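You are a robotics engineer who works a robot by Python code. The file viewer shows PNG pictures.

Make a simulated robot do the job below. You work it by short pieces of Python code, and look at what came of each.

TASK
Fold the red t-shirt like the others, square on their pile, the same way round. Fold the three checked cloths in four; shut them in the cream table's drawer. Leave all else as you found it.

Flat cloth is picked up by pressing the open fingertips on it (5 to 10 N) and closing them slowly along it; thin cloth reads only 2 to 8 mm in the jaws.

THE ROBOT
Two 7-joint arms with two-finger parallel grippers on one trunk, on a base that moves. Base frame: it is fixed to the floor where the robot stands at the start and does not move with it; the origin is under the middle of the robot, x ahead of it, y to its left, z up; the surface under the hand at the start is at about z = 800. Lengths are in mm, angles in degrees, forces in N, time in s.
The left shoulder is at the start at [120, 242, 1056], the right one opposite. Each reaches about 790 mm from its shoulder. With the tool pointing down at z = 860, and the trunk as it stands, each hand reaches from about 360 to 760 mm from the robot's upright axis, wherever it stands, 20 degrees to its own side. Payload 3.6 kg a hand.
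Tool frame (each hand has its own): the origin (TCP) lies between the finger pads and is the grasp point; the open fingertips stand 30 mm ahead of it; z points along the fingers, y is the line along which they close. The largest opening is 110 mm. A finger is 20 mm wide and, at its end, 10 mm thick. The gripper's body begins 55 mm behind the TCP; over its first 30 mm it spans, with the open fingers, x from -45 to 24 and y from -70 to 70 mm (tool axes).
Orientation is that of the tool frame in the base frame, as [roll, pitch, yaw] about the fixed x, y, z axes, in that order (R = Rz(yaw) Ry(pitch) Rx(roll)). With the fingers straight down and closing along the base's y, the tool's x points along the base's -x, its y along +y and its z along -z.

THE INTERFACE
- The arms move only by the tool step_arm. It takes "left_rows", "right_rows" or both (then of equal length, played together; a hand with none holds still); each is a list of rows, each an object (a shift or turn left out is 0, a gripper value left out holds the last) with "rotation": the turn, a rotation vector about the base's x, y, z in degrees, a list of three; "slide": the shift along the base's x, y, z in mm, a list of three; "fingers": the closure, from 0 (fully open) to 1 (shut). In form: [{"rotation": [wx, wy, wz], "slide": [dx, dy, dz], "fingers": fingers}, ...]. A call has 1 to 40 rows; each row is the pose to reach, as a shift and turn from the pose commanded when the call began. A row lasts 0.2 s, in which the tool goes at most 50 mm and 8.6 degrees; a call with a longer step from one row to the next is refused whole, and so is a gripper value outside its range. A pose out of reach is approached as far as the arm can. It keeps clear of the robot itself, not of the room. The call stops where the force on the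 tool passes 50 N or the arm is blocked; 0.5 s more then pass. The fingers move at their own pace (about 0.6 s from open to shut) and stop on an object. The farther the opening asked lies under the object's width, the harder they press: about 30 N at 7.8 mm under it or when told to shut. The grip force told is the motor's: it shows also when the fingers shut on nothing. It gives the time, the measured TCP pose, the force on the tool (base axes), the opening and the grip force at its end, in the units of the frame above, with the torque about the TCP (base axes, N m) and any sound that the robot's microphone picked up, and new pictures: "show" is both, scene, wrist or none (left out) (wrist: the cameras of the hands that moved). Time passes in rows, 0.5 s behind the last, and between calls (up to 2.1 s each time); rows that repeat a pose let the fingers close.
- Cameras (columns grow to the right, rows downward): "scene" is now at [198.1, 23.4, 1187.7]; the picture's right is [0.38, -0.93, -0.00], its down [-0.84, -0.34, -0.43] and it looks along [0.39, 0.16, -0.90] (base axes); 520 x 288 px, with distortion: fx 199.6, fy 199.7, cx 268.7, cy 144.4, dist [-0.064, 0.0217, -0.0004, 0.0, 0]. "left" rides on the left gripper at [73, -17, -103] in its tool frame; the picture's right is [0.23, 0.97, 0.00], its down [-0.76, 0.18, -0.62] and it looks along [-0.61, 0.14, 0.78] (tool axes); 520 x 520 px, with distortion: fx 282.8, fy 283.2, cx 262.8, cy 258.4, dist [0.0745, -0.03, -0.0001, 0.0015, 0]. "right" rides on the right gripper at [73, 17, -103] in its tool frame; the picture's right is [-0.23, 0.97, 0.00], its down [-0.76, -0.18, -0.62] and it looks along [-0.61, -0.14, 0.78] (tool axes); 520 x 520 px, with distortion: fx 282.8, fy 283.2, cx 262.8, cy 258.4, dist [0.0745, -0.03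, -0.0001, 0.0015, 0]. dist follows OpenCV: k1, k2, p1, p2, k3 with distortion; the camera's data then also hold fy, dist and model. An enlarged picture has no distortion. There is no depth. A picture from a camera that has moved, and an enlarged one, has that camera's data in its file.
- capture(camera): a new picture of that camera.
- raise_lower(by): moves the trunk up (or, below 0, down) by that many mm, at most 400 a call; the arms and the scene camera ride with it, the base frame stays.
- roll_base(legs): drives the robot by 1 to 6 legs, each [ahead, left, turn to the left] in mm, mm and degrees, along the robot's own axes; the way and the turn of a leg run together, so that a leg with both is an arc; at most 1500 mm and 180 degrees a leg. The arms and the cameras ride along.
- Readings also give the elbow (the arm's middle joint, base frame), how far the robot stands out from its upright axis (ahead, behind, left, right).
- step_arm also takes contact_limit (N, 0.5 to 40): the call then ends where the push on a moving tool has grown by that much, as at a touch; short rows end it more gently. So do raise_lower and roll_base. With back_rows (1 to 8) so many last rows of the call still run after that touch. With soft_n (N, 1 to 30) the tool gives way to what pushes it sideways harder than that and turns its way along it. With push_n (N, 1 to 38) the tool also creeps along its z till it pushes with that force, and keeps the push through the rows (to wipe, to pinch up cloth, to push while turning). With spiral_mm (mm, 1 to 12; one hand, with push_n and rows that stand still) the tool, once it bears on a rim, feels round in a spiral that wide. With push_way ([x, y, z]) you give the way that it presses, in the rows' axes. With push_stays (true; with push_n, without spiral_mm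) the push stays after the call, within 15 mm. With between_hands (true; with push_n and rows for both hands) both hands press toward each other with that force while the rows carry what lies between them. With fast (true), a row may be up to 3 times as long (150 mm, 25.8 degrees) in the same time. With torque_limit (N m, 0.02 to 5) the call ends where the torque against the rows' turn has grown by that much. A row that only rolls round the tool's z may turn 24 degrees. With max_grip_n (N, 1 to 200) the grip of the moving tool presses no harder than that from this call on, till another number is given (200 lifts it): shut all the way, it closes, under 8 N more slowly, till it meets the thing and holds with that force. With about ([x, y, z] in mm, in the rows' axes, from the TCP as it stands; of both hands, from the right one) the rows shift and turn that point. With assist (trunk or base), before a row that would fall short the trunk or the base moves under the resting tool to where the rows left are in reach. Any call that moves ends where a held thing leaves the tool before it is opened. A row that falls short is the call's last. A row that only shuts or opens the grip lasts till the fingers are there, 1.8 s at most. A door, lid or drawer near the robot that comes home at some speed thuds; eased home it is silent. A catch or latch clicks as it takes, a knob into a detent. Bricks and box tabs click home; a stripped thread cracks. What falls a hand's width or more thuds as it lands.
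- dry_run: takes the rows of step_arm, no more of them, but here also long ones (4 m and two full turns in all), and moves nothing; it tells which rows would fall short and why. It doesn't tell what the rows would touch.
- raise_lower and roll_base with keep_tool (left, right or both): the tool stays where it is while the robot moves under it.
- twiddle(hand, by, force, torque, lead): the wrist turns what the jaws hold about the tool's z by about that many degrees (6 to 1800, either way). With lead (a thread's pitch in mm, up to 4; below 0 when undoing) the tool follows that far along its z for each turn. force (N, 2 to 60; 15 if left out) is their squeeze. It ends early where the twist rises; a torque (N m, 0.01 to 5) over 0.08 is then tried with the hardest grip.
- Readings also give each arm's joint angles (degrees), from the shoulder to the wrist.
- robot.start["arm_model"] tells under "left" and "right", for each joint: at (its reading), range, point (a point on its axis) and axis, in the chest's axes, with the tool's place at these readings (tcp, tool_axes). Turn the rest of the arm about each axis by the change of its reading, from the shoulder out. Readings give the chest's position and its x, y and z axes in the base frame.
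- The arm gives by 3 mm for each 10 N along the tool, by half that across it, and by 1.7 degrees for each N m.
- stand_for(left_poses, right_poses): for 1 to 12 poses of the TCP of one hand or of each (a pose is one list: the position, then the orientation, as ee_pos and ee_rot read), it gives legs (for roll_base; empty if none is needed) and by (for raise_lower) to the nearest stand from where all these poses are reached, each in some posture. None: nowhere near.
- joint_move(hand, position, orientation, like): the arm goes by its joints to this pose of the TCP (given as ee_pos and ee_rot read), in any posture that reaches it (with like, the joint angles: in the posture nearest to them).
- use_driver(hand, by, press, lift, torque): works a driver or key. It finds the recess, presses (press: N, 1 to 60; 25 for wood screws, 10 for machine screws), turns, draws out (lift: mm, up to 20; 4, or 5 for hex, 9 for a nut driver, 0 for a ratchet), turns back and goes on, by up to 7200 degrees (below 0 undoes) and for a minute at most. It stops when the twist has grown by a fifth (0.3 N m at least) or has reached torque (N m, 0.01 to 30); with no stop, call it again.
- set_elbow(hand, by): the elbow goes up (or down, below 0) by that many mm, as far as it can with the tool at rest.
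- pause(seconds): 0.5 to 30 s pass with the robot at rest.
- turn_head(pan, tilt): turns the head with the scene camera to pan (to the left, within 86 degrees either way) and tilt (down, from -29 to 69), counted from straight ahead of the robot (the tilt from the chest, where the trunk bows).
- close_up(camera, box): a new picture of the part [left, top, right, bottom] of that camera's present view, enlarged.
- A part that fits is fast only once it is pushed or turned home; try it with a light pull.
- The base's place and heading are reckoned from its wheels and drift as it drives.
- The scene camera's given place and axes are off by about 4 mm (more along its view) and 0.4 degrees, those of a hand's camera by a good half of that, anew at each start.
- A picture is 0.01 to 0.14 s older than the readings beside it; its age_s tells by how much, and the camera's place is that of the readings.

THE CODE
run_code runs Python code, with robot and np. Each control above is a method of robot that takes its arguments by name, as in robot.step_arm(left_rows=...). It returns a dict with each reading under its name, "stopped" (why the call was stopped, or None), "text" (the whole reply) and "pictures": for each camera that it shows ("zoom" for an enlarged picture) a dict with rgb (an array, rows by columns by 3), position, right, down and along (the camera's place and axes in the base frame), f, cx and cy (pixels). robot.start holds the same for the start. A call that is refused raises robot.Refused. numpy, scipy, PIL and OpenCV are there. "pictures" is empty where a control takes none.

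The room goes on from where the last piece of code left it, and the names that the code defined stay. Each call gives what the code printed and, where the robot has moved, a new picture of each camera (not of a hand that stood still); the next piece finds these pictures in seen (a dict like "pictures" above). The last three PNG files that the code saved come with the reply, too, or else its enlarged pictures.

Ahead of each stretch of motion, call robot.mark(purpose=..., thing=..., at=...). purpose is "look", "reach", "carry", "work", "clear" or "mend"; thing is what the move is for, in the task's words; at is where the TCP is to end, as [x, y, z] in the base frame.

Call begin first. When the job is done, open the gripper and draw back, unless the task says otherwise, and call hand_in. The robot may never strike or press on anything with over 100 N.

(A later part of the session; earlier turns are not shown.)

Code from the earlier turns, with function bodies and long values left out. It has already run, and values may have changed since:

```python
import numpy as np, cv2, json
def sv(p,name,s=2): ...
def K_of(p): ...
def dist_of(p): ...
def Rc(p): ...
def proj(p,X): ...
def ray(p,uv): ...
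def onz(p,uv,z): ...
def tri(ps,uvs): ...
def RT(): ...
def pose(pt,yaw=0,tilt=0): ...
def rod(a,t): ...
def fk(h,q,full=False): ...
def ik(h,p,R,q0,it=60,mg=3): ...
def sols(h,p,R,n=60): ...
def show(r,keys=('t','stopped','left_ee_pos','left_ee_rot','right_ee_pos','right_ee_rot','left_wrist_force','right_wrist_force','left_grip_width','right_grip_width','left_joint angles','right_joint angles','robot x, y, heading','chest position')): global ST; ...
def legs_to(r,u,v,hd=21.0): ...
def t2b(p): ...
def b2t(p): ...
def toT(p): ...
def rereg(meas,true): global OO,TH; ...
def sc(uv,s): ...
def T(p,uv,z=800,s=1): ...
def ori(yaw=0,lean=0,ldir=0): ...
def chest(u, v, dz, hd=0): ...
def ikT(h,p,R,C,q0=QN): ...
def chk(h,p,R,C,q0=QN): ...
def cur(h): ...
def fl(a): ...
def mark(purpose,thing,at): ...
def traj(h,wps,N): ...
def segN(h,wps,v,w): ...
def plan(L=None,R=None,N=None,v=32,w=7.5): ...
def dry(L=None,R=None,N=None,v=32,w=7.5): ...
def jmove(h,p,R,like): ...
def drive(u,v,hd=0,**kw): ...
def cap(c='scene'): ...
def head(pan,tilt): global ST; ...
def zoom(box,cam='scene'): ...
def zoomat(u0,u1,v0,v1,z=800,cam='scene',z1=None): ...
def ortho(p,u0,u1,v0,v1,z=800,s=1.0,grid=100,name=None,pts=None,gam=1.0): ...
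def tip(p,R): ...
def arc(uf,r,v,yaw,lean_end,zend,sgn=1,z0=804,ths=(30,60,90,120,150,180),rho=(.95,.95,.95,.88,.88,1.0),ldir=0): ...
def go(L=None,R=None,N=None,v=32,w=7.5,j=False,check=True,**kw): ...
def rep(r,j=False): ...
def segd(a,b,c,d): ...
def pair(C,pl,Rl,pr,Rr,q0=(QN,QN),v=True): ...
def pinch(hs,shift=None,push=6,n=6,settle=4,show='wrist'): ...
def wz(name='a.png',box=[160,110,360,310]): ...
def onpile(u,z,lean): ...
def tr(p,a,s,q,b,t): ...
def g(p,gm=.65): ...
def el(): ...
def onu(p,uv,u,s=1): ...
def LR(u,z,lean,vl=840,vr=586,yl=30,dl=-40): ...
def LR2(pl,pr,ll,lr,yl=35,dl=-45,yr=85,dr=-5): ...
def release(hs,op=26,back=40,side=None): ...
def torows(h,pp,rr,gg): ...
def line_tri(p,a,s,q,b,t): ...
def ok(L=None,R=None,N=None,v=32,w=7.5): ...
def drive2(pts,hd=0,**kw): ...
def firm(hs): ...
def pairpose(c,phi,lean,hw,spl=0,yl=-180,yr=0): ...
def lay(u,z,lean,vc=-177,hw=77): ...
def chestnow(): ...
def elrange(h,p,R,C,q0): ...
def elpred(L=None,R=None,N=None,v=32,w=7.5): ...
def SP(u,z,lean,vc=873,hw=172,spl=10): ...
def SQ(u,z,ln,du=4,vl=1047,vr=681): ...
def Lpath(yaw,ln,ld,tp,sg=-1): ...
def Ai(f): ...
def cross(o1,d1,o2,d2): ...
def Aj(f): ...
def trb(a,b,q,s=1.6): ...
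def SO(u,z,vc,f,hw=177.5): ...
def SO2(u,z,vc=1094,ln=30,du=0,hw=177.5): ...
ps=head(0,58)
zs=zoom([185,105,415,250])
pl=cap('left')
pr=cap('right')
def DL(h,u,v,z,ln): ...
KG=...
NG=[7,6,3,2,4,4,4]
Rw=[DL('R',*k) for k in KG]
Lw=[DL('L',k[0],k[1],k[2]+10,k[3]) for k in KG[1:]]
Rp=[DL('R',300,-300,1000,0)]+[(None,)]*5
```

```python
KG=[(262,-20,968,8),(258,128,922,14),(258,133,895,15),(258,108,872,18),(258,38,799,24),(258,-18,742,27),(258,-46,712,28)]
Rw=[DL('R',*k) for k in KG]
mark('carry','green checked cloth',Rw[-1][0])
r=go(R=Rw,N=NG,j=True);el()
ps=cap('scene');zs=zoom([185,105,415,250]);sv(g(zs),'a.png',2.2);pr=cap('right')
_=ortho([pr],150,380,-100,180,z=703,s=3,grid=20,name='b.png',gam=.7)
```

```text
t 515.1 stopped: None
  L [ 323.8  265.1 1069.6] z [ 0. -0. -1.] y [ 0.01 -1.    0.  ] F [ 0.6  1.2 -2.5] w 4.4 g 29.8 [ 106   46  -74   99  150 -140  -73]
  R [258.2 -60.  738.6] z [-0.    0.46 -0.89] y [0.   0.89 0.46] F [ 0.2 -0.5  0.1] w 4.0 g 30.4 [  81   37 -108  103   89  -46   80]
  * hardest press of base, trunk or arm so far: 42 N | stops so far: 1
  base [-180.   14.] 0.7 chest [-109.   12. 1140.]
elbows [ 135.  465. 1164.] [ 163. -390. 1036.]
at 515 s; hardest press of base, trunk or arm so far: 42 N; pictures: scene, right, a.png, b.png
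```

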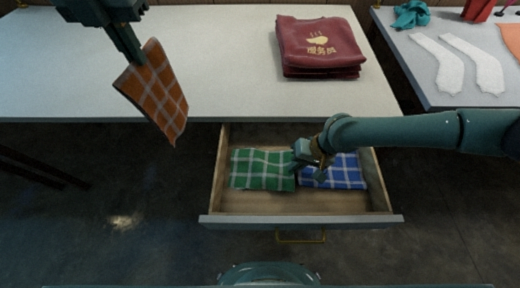

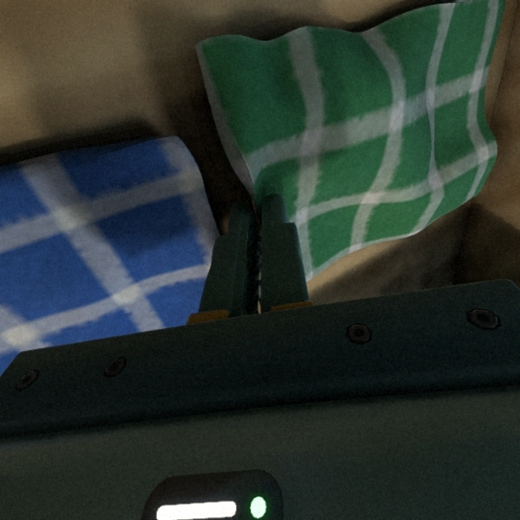

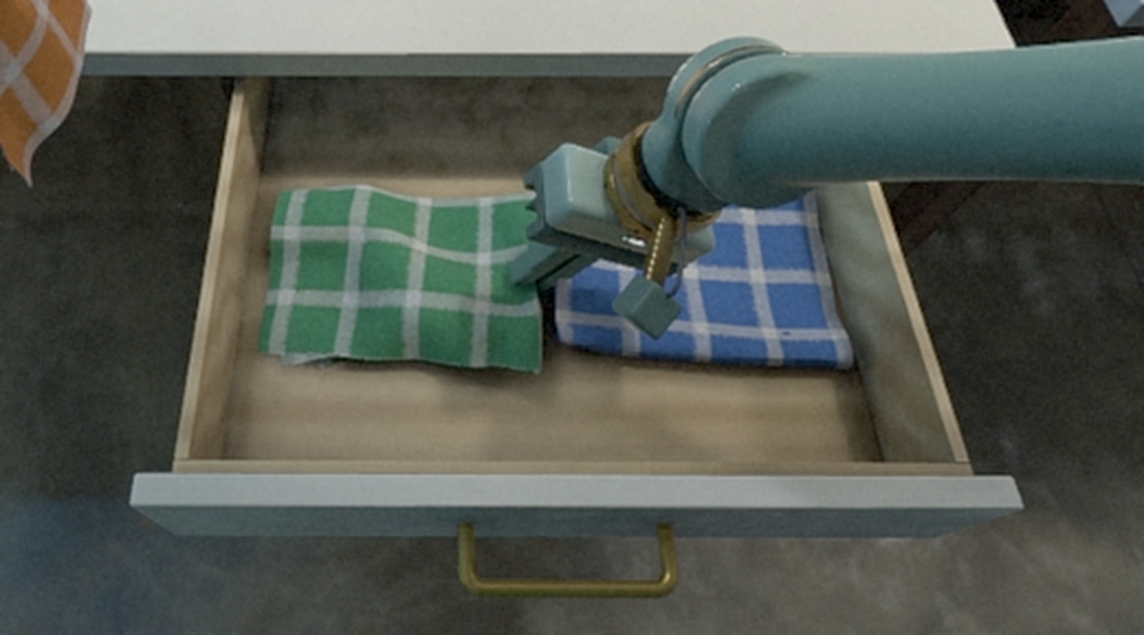

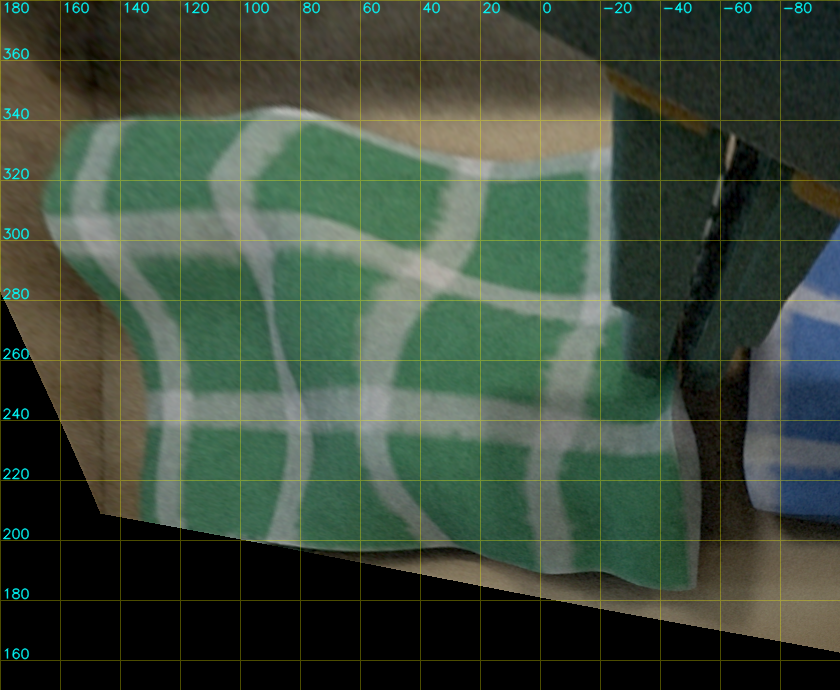

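```python
z1=zoom([222,138,312,200]);sv(g(z1),'a.png',2.2)
z2=zoom([300,0,520,260],'right');sv(g(z2),'b.png',1.7)
pl=cap('left');z3=zoom([320,90,520,290],'left');sv(g(z3),'c.png',1.7)
```

```text
at 515 s; hardest press of base, trunk or arm so far: 42 N; pictures: a.png, b.png, c.png
```

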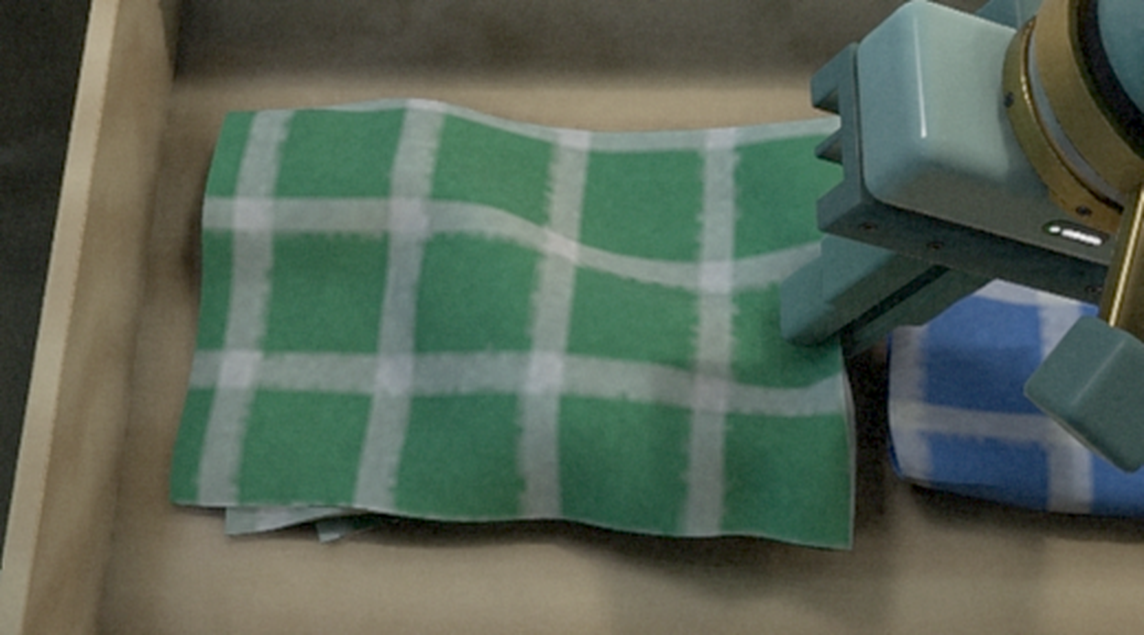

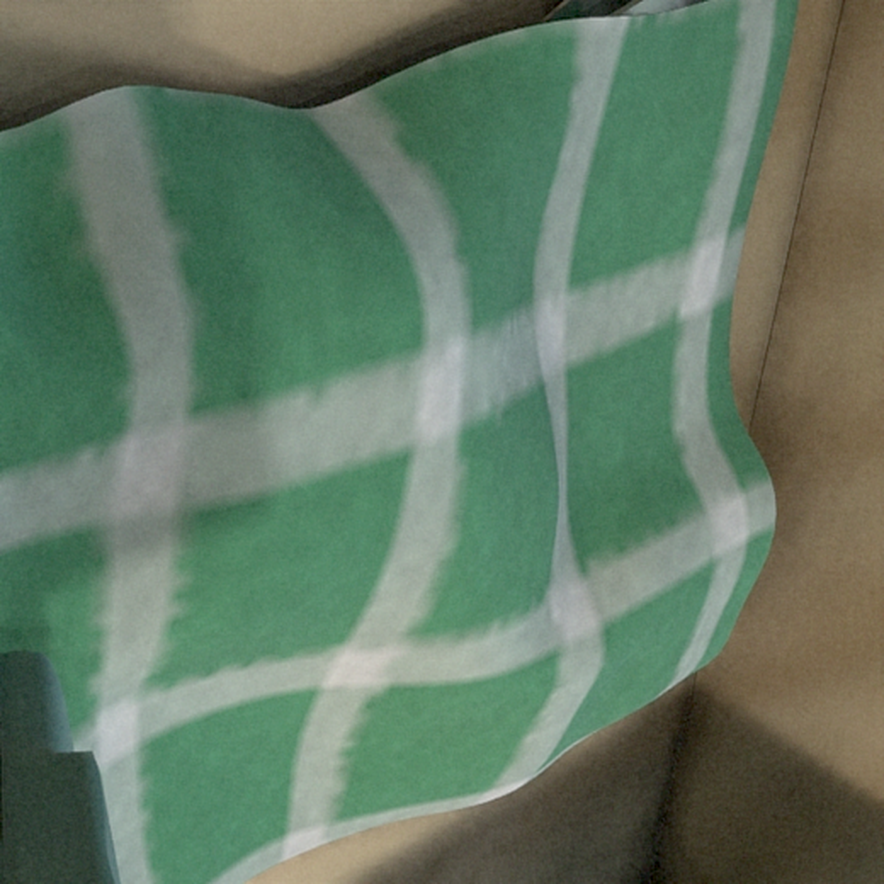

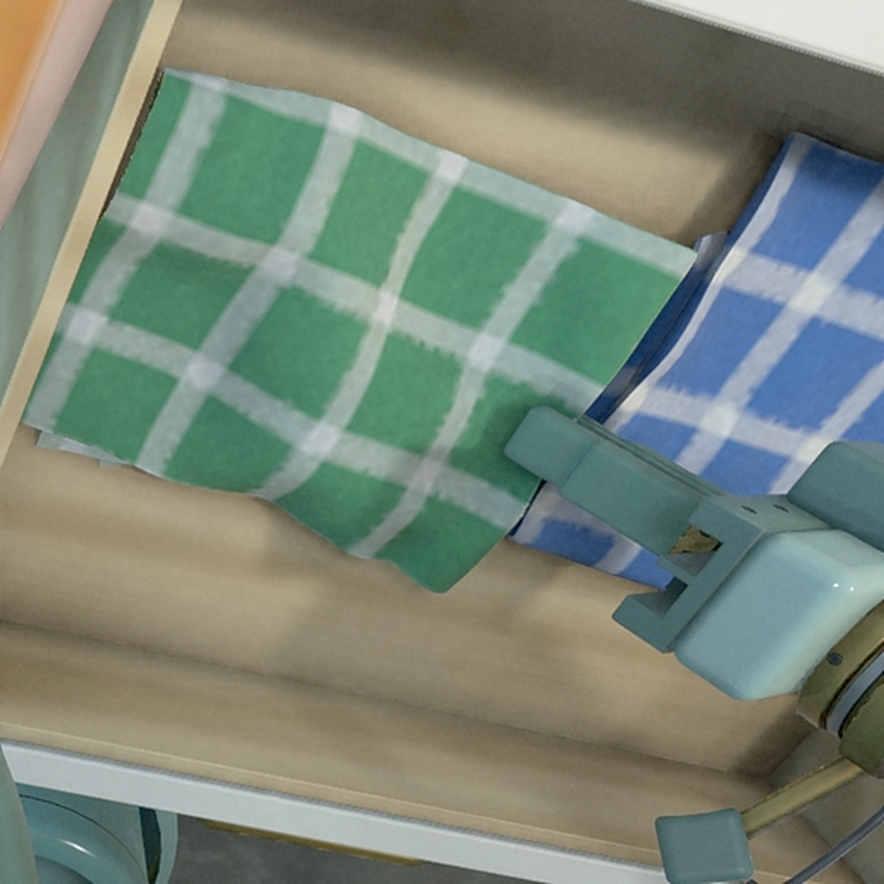

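```python
KG=[(258,20,800,24),(258,105,900,20),(258,150,975,20),(258,192,982,20),(258,190,925,20)]
Rw=[DL('R',*k) for k in KG];NG=[4,4,4,3,4]
Lw=[(cur('L')[0]+[0,15,0],),(cur('L')[0]+[0,45,0],),(cur('L')[0]+[0,70,0],),(None,),(None,)]
t=ok(R=Rw,L=Lw,N=NG);print(t[:300],elpred(R=Rw,L=Lw,N=NG))
if t.startswith('every'):
    mark('mend','green checked cloth',Rw[-1][0])
    r=go(R=Rw,L=Lw,N=NG,j=True);el()
    ps=cap('scene');sv(g(ps),'a.png',2);pl=cap('left');sv(g(pl),'b.png',1.6);pr=cap('right');sv(g(pr),'c.png',1.6)
```

```text
every row is in reach {'L': ([105, 495, 1156], [105, 495, 1156], [104, 54, -71, 96, 151, -143, -81]), 'R': ([174, -380, 1048], [219, -170, 1171], [108, -5, -99, 83, 119, -72, 108])}
t 520.3 stopped: None
  L [ 323.9  334.4 1069.5] z [ 0. -0. -1.] y [ 0.01 -1.    0.  ] F [ 0.7  1.4 -2.6] w 4.4 g 30.3 [ 107   55  -75   97  150 -140  -83]
  R [257.3 179.4 953. ] z [-0.    0.35 -0.94] y [-0.    0.94  0.35] F [ 0.2 -0.6 -0.1] w 4.0 g 30.0 [108  -4 -98  84 119 -73 108]
  * hardest press of base, trunk or arm so far: 42 N | stops so far: 1
  base [-180.   14.] 0.7 chest [-109.   12. 1139.]
elbows [ 102.  496. 1164.] [ 220. -172. 1168.]
at 521 s; hardest press of base, trunk or arm so far: 42 N; pictures: scene, right, left, a.png, b.png, c.png
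```

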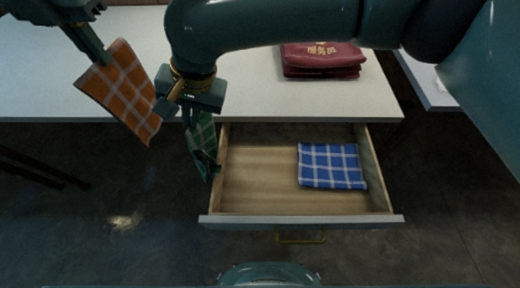

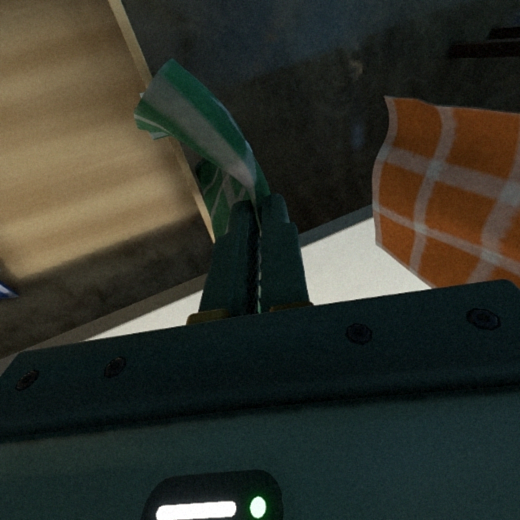

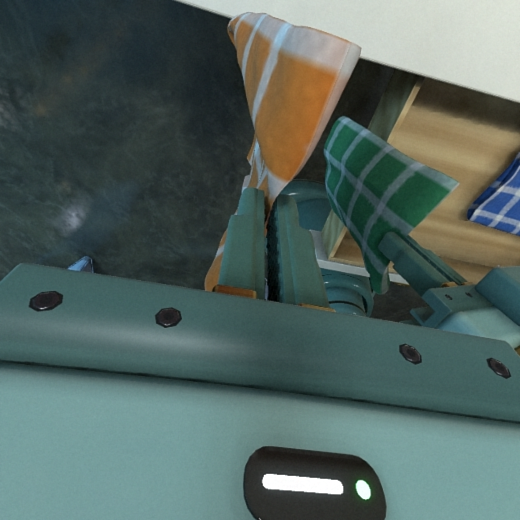

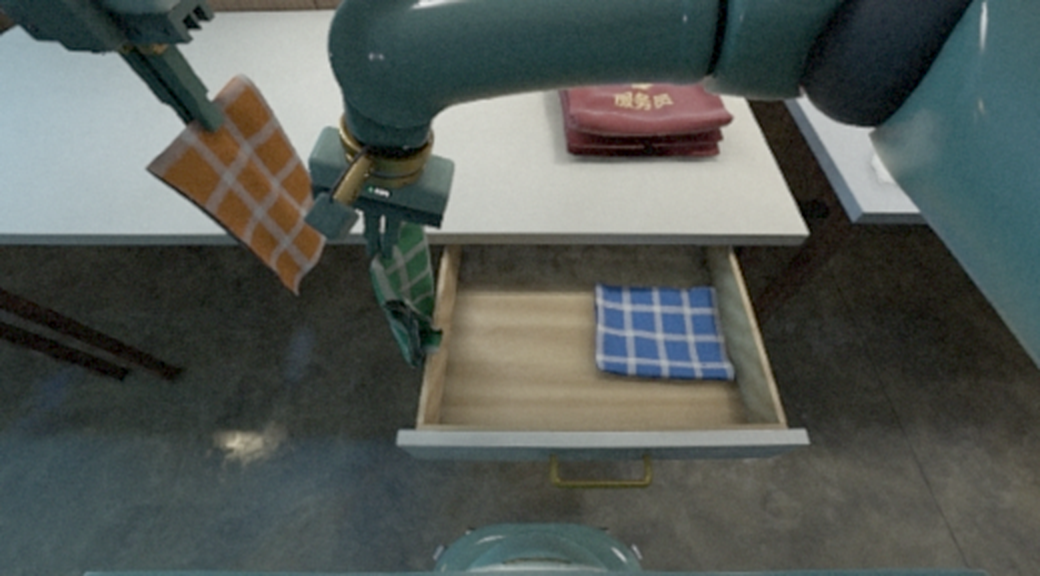

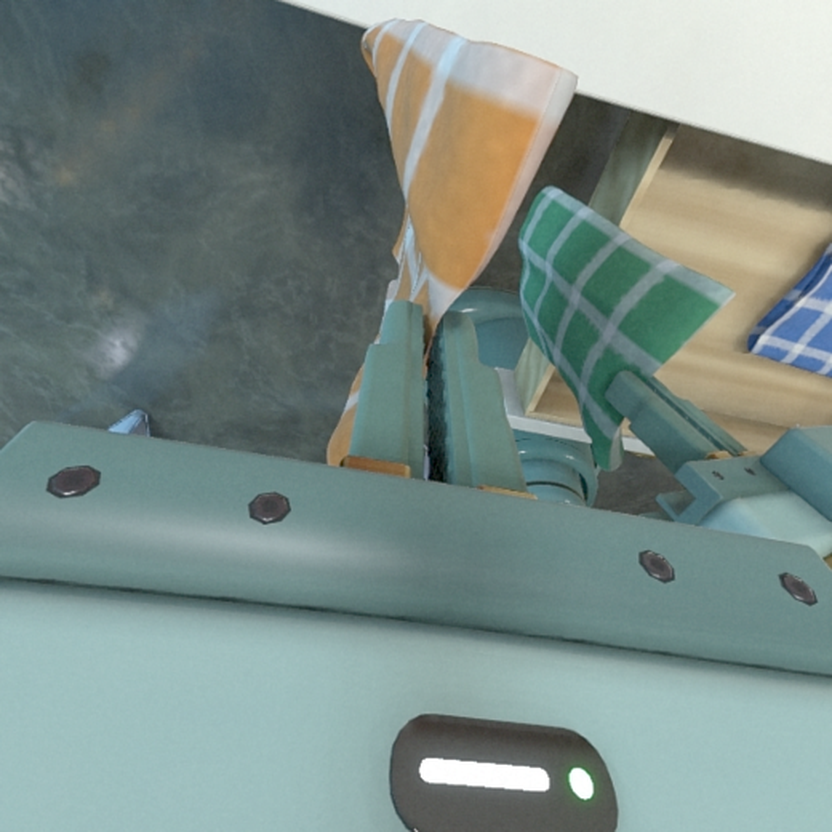

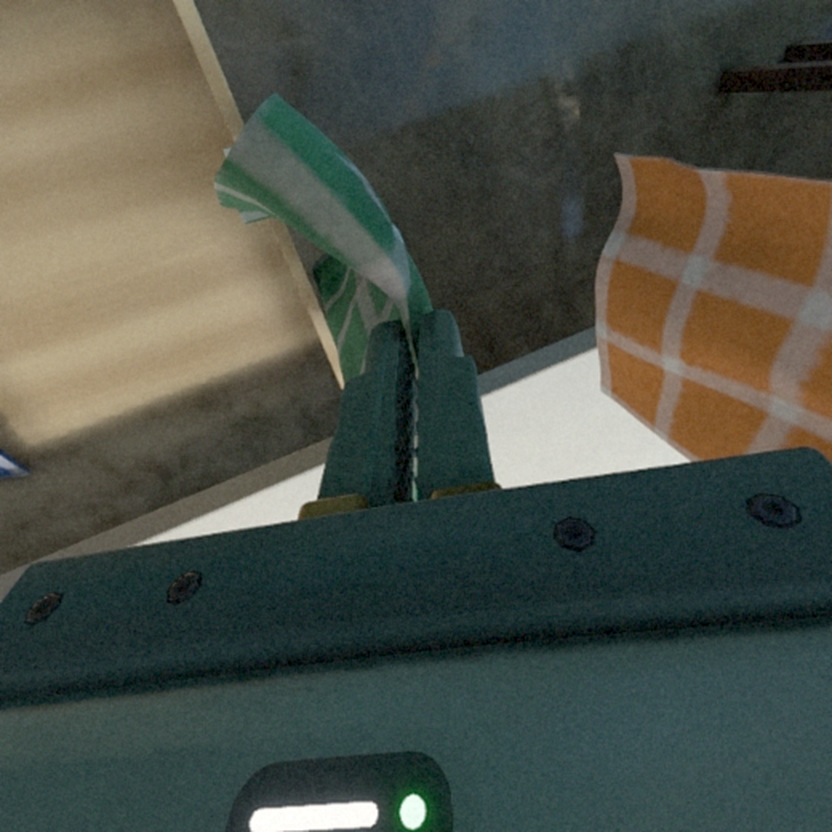

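```python
z1=zoom([170,125,250,195]);sv(g(z1),'a.png',2.2)
z2=zoom([110,40,270,260],'right');sv(g(z2),'b.png',1.7)
```

```text
at 521 s; hardest press of base, trunk or arm so far: 42 N; pictures: a.png, b.png
```

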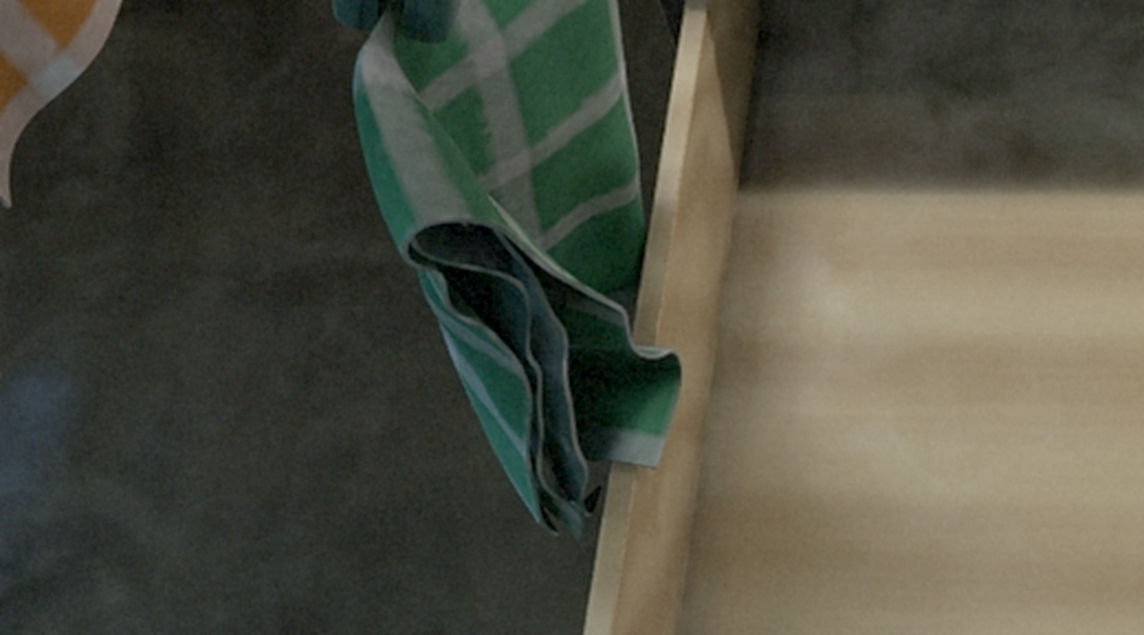

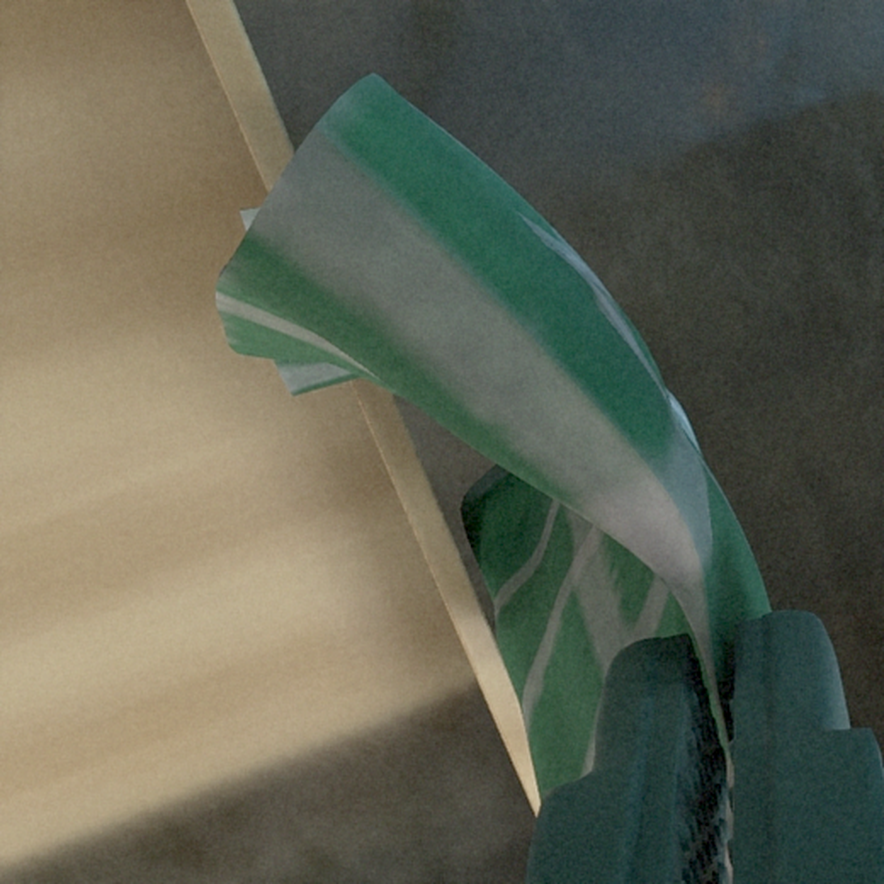

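```python
for ln in (8,14,20):
    Rw=[DL('R',262,236,932,ln)];t=ok(R=Rw,N=[5]);print(ln,t[:100])
    if t.startswith('every'):break
if t.startswith('every'):
    mark('mend','green checked cloth',Rw[-1][0])
    r=go(R=Rw,L=[(cur('L')[0]+[0,30,0],)],N=[5],j=True);el()
    z1=zoom([150,120,240,195]);sv(g(z1),'a.png',2.2)
    z2=zoom([90,20,290,260],'right');sv(g(z2),'b.png',1.7)
```

```text
8 every row is in reach
t 523.2 stopped: None
  L [ 323.6  364.2 1069.6] z [ 0. -0. -1.] y [ 0.01 -1.    0.  ] F [ 0.5  1.2 -2.5] w 4.4 g 30.0 [ 106   58  -74   95  149 -141  -87]
  R [261.1 232.8 961.9] z [ 0.    0.14 -0.99] y [0.   0.99 0.14] F [ 0.2 -0.6 -0.1] w 4.0 g 30.3 [108 -23 -96  57 129 -93 108]
  * hardest press of base, trunk or arm so far: 42 N | stops so far: 1
  base [-180.   14.] 0.7 chest [-109.   13. 1140.]
elbows [  90.  506. 1161.] [ 185.  -75. 1166.]
at 524 s; hardest press of base, trunk or arm so far: 42 N; pictures: scene, right, left, a.png, b.png
```

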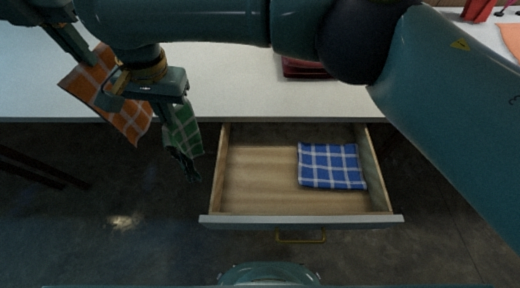

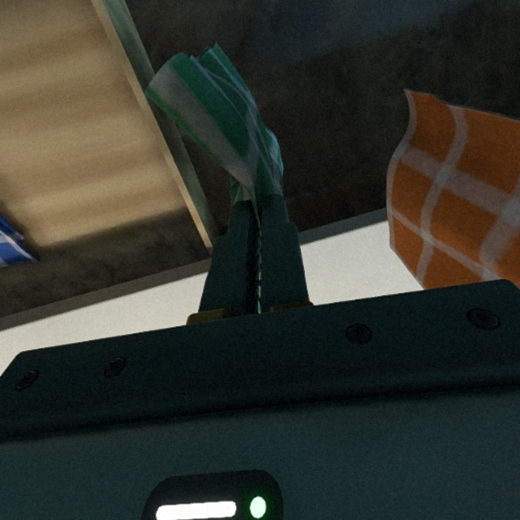

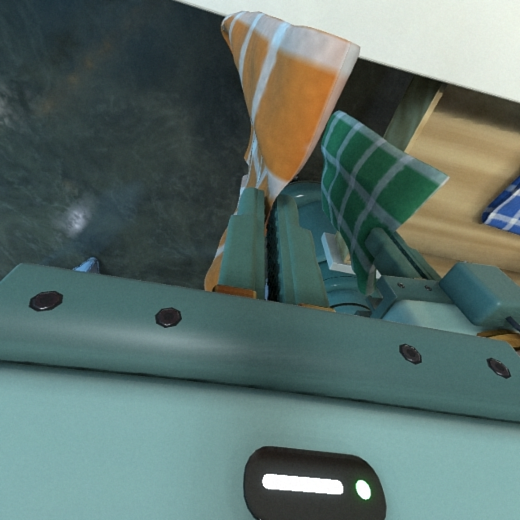

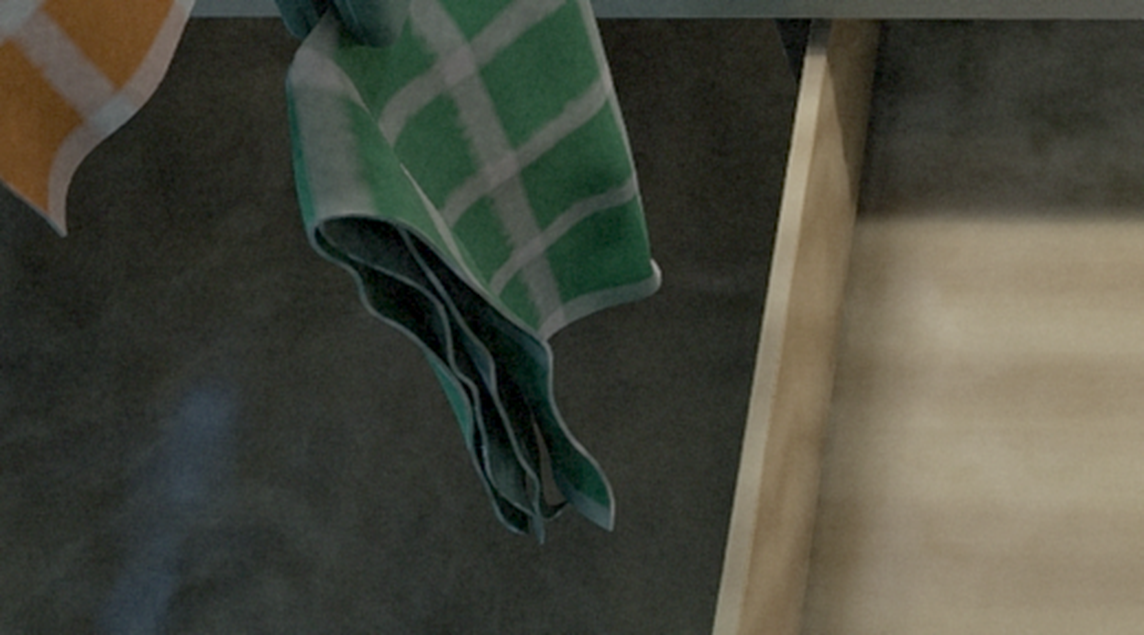

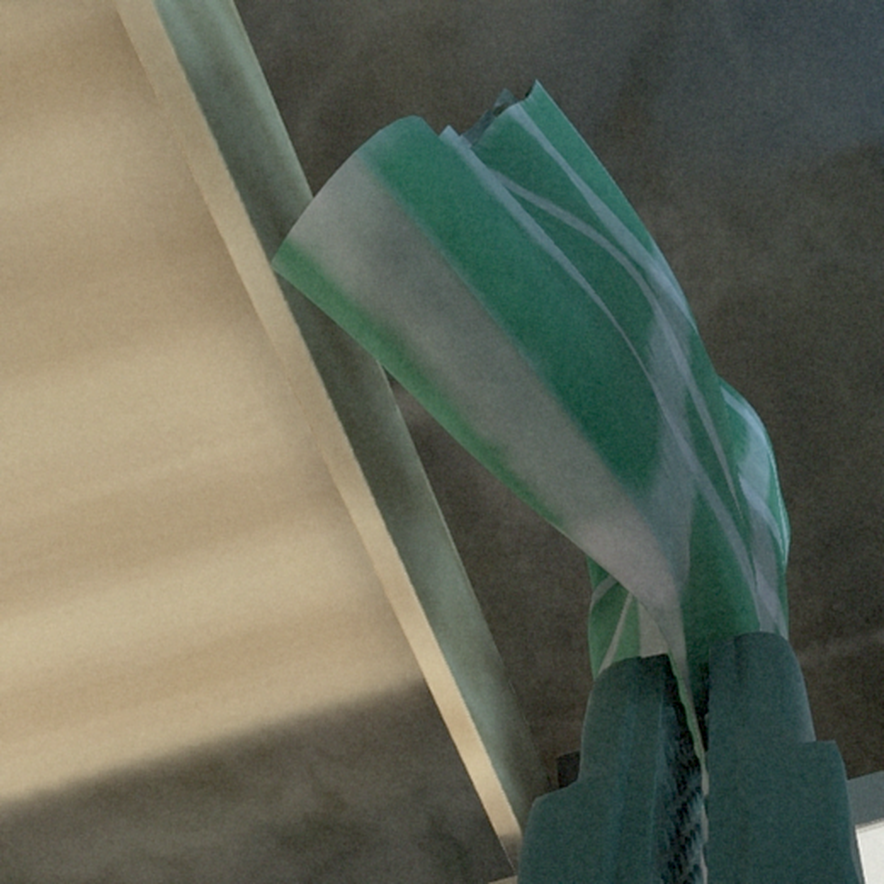

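```python
def DL(h,u,v,z,ln,yw=0):
    A=ori((0 if h=='R' else -180)+yw,ln,90);return (tip([u,v,z],A),A)
KG=[(262,208,888,8,-12),(261,115,868,16,-6),(260,35,820,24,0),(260,-12,765,28,0),(260,-48,714,28,0)]
Rw=[DL('R',*k) for k in KG];NG=[4,5,5,4,4]
t=ok(R=Rw,N=NG);print(t[:300],elpred(R=Rw,N=NG))
if t.startswith('every'):
    mark('carry','green checked cloth',Rw[-1][0])
    r=go(R=Rw,N=NG,j=True);el()
    z1=zoom([222,138,312,200]);sv(g(z1),'a.png',2.2)
    z2=zoom([180,0,520,300],'right');sv(g(z2),'b.png',1.7)
    z3=zoom([340,100,520,290],'left');sv(g(z3),'c.png',1.5)
```

```text
every row is in reach {'R': ([135, -398, 992], [135, -398, 992], [68, 39, -90, 102, 88, -59, 78])}
t 530.6 stopped: None
  L [ 323.6  363.9 1069.7] z [ 0. -0. -1.] y [ 0.01 -1.    0.  ] F [ 0.9  1.6 -2.7] w 4.4 g 30.3 [ 106   58  -74   95  149 -141  -87]
  R [260.2 -62.4 740.2] z [-0.    0.46 -0.89] y [0.   0.89 0.46] F [ 0.2 -0.3  0.3] w 4.0 g 29.8 [  77   38 -102  102   90  -50   79]
  * hardest press of base, trunk or arm so far: 42 N | stops so far: 1
  base [-180.   14.] 0.7 chest [-109.   12. 1140.]
elbows [  90.  506. 1161.] [ 155. -395. 1024.]
at 531 s; hardest press of base, trunk or arm so far: 42 N; pictures: scene, right, a.png, b.png, c.png
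```

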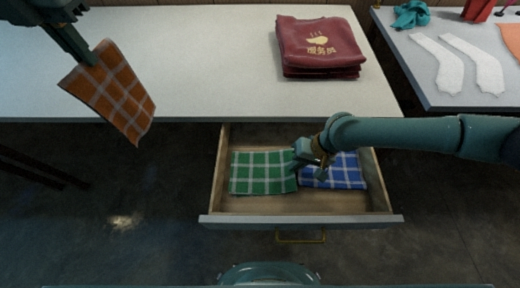

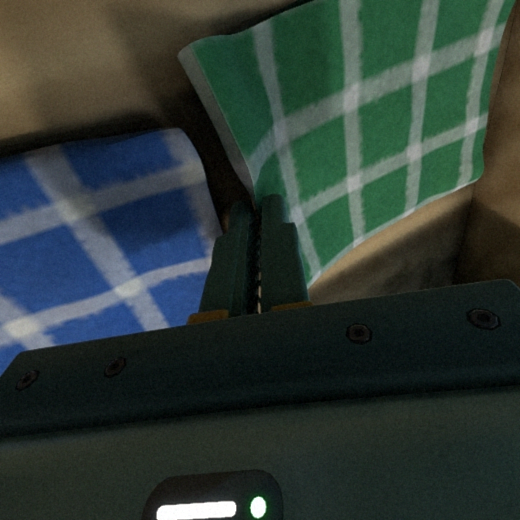

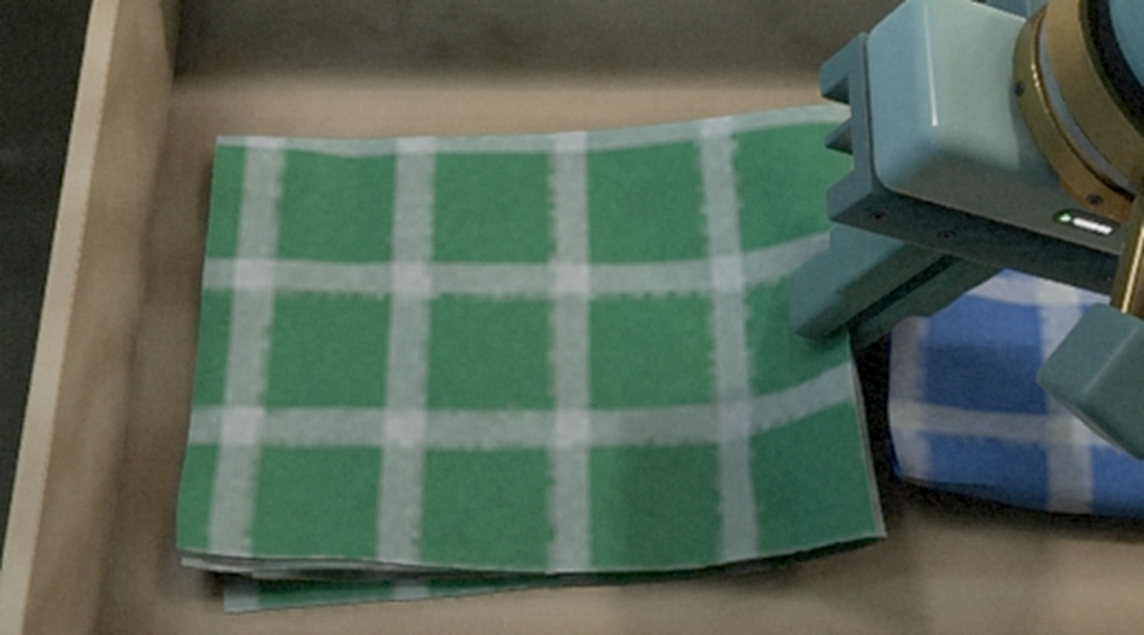

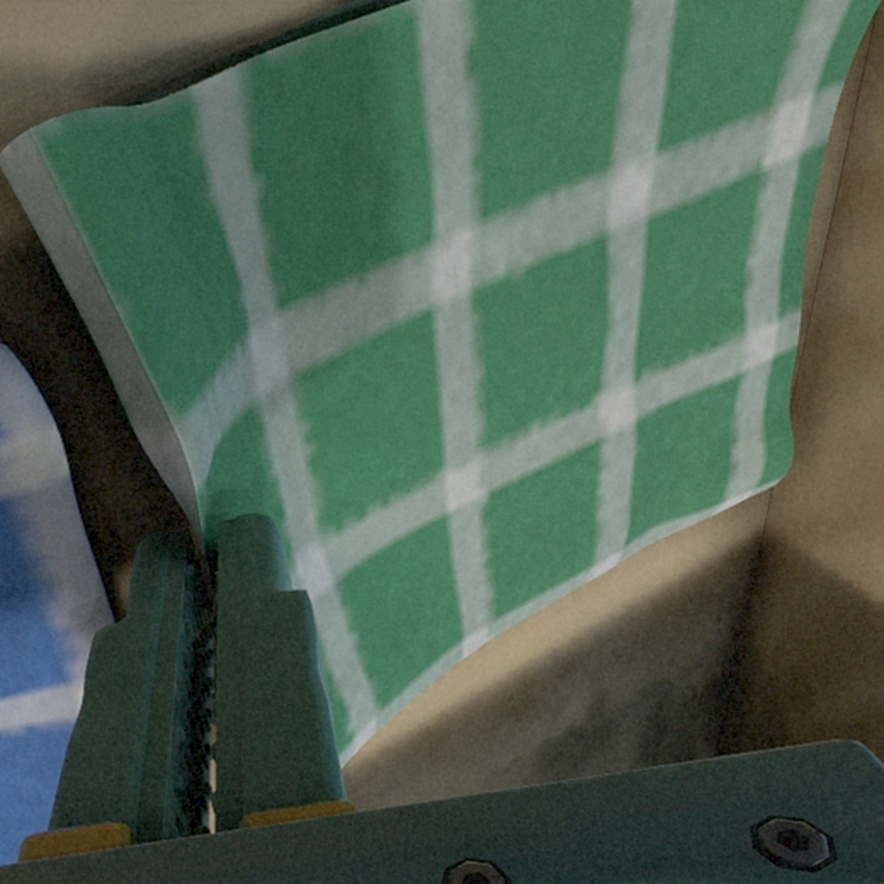

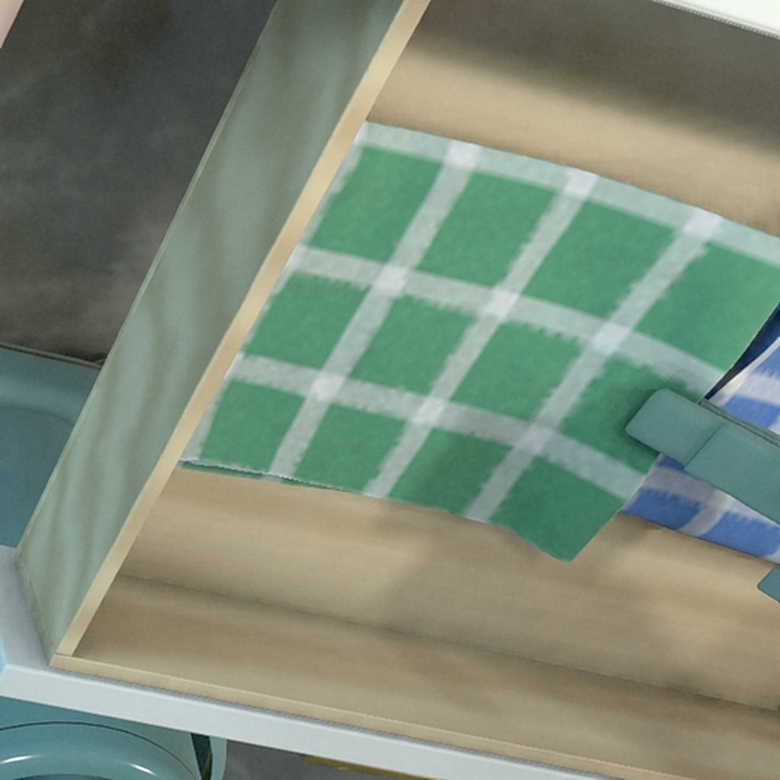

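```python
p,R=cur('R');y=R[:,1]*np.sign(R[2,1]);p2=p+y*7+[0,0,2]
B=ori(30,15,60)
Rw=[(p2,None,26),(p2-R[:,2]*60+[0,-4,0],None,28),(tip((250,-220,880),B),B,20),(tip((215,-340,900),ori(60,20,30)),ori(60,20,30),10)]
pL=cur('L')[0]
Lw=[(pL,),(pL+[-10,-10,-5],),DL('L',275,300,965,0,-3),DL('L',256,250,895,0,-5)]
N=[3,3,5,6]
t=ok(L=Lw,R=Rw,N=N);print(t[:300],elpred(L=Lw,R=Rw,N=N))
if t.startswith('every'):
    mark('clear','green checked cloth',Rw[-1][0])
    r=go(L=Lw,R=Rw,N=N,j=True);el()
    z1=zoom([140,110,320,215]);sv(g(z1),'a.png',2.2)
    pl=cap('left');sv(g(pl),'b.png',1.6)
```

```text
every row is in reach {'L': ([101, 493, 1083], [101, 493, 1083], [84, 54, -73, 120, 123, -120, -81]), 'R': ([157, -392, 1023], [-87, -543, 1132], [103, 96, -98, 136, 103, -78, 4])}
t 535.5 stopped: None
  L [256.1 249.9 925.1] z [-0.01  0.   -1.  ] y [-0.08 -1.    0.  ] F [ 0.9  1.5 -2.8] w 4.4 g 30.1 [  84   54  -74  120  124 -120  -81]
  R [ 206.8 -345.3  928.2] z [ 0.29  0.17 -0.94] y [-0.84  0.51 -0.17] F [-0.2 -0.4  0. ] w 10.4 g 0.1 [ 99  96 -94 136 103 -77   3]
  * hardest press of base, trunk or arm so far: 42 N | stops so far: 1
  base [-180.   14.] 0.7 chest [-109.   12. 1140.]
elbows [ 102.  492. 1084.] [ -87. -542. 1134.]
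at 536 s; hardest press of base, trunk or arm so far: 42 N; pictures: scene, right, left, a.png, b.png
```

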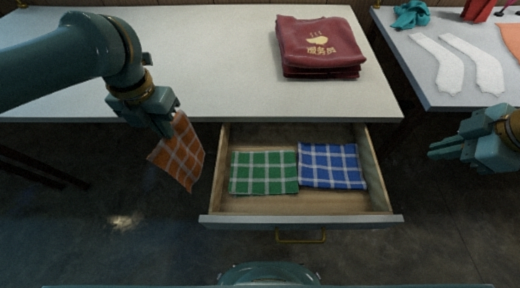

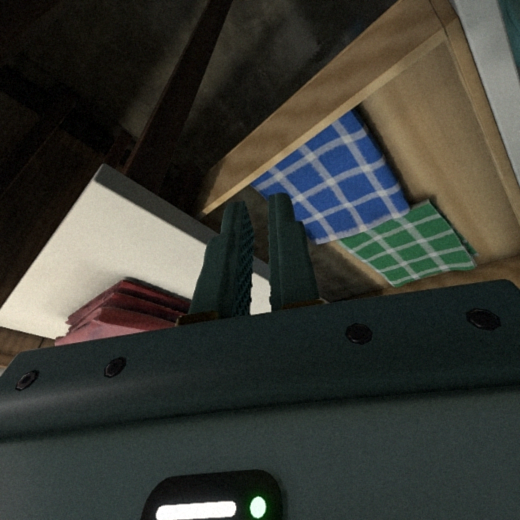

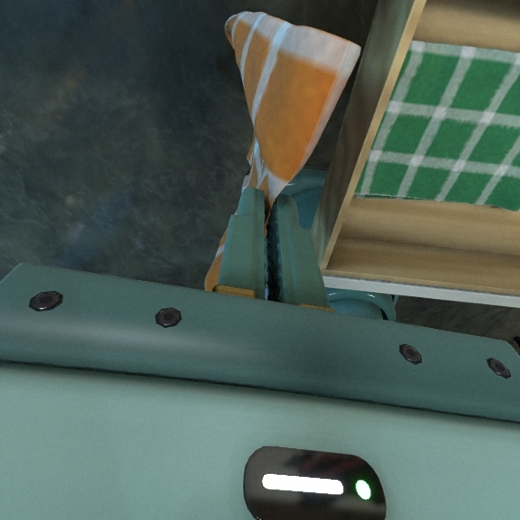

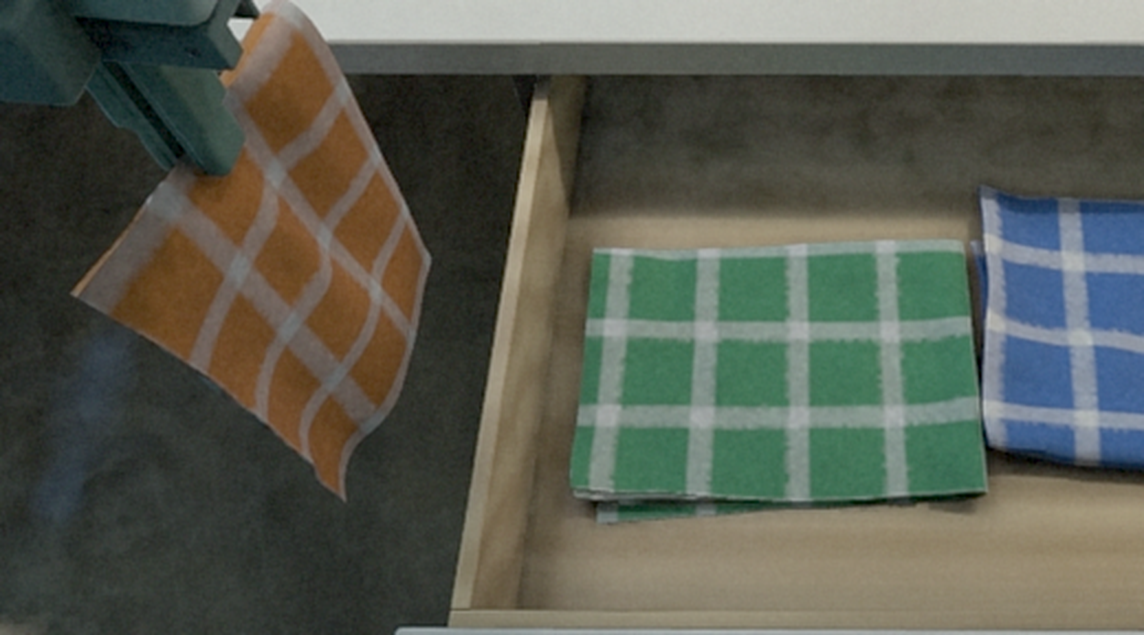

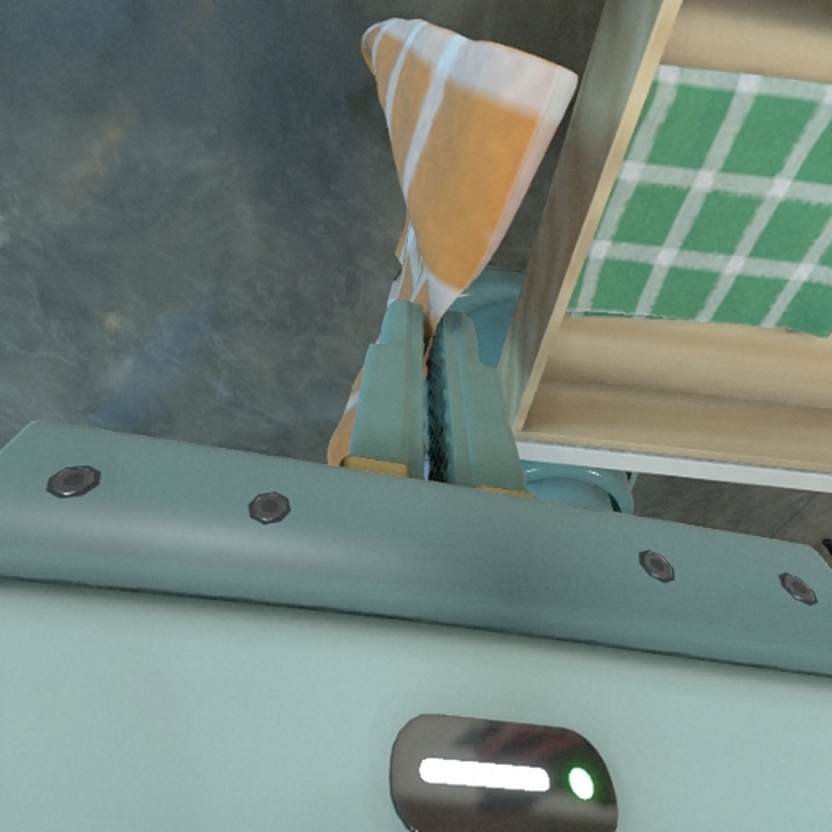

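```python
NG=[4,5,5,4,4]
for ln in (26,22,18):
    KG=[(256,200,888,4,-4),(256,110,870,12,-2),(256,28,828,ln-3,0),(256,-20,778,ln,0),(256,-46,728,ln,0)]
    Lw=[DL('L',*k) for k in KG]
    t=ok(L=Lw,N=NG);E=elpred(L=Lw,N=NG);print(ln,t[:200],E)
    if t.startswith('every'):break
if t.startswith('every') and E['L'][0][2]>900:
    mark('carry','orange checked cloth',Lw[-1][0])
    r=go(L=Lw,N=NG,j=True);el()
    z1=zoom([222,138,312,200]);sv(g(z1),'a.png',2.2)
    pl=cap('left');z2=zoom([0,0,340,300],'left');sv(g(z2),'b.png',1.7)
    z3=zoom([320,170,500,310],'right');sv(g(z3),'c.png',1.5)
```

```text
26 every row is in reach {'L': ([147, 119, 990], [147, 119, 990], [70, -21, -90, 50, 101, -132, -59])}
t 541.7 stopped: None
  L [255.9 -59.  754.4] z [ 0.    0.44 -0.9 ] y [-0.   -0.9  -0.44] F [ 0.9  1.3 -2.2] w 4.4 g 29.9 [  76  -22 -101   50  109 -123  -62]
  R [ 207.2 -345.7  928.6] z [ 0.29  0.17 -0.94] y [-0.84  0.51 -0.17] F [-0.1 -0.4  0.3] w 10.4 g 0.0 [ 98  96 -94 136 103 -77   3]
  * hardest press of base, trunk or arm so far: 42 N | stops so far: 1
  base [-180.   14.] 0.7 chest [-110.   12. 1141.]
elbows [ 157.  116. 1012.] [ -86. -542. 1135.]
at 542 s; hardest press of base, trunk or arm so far: 42 N; pictures: scene, left, a.png, b.png, c.png
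```

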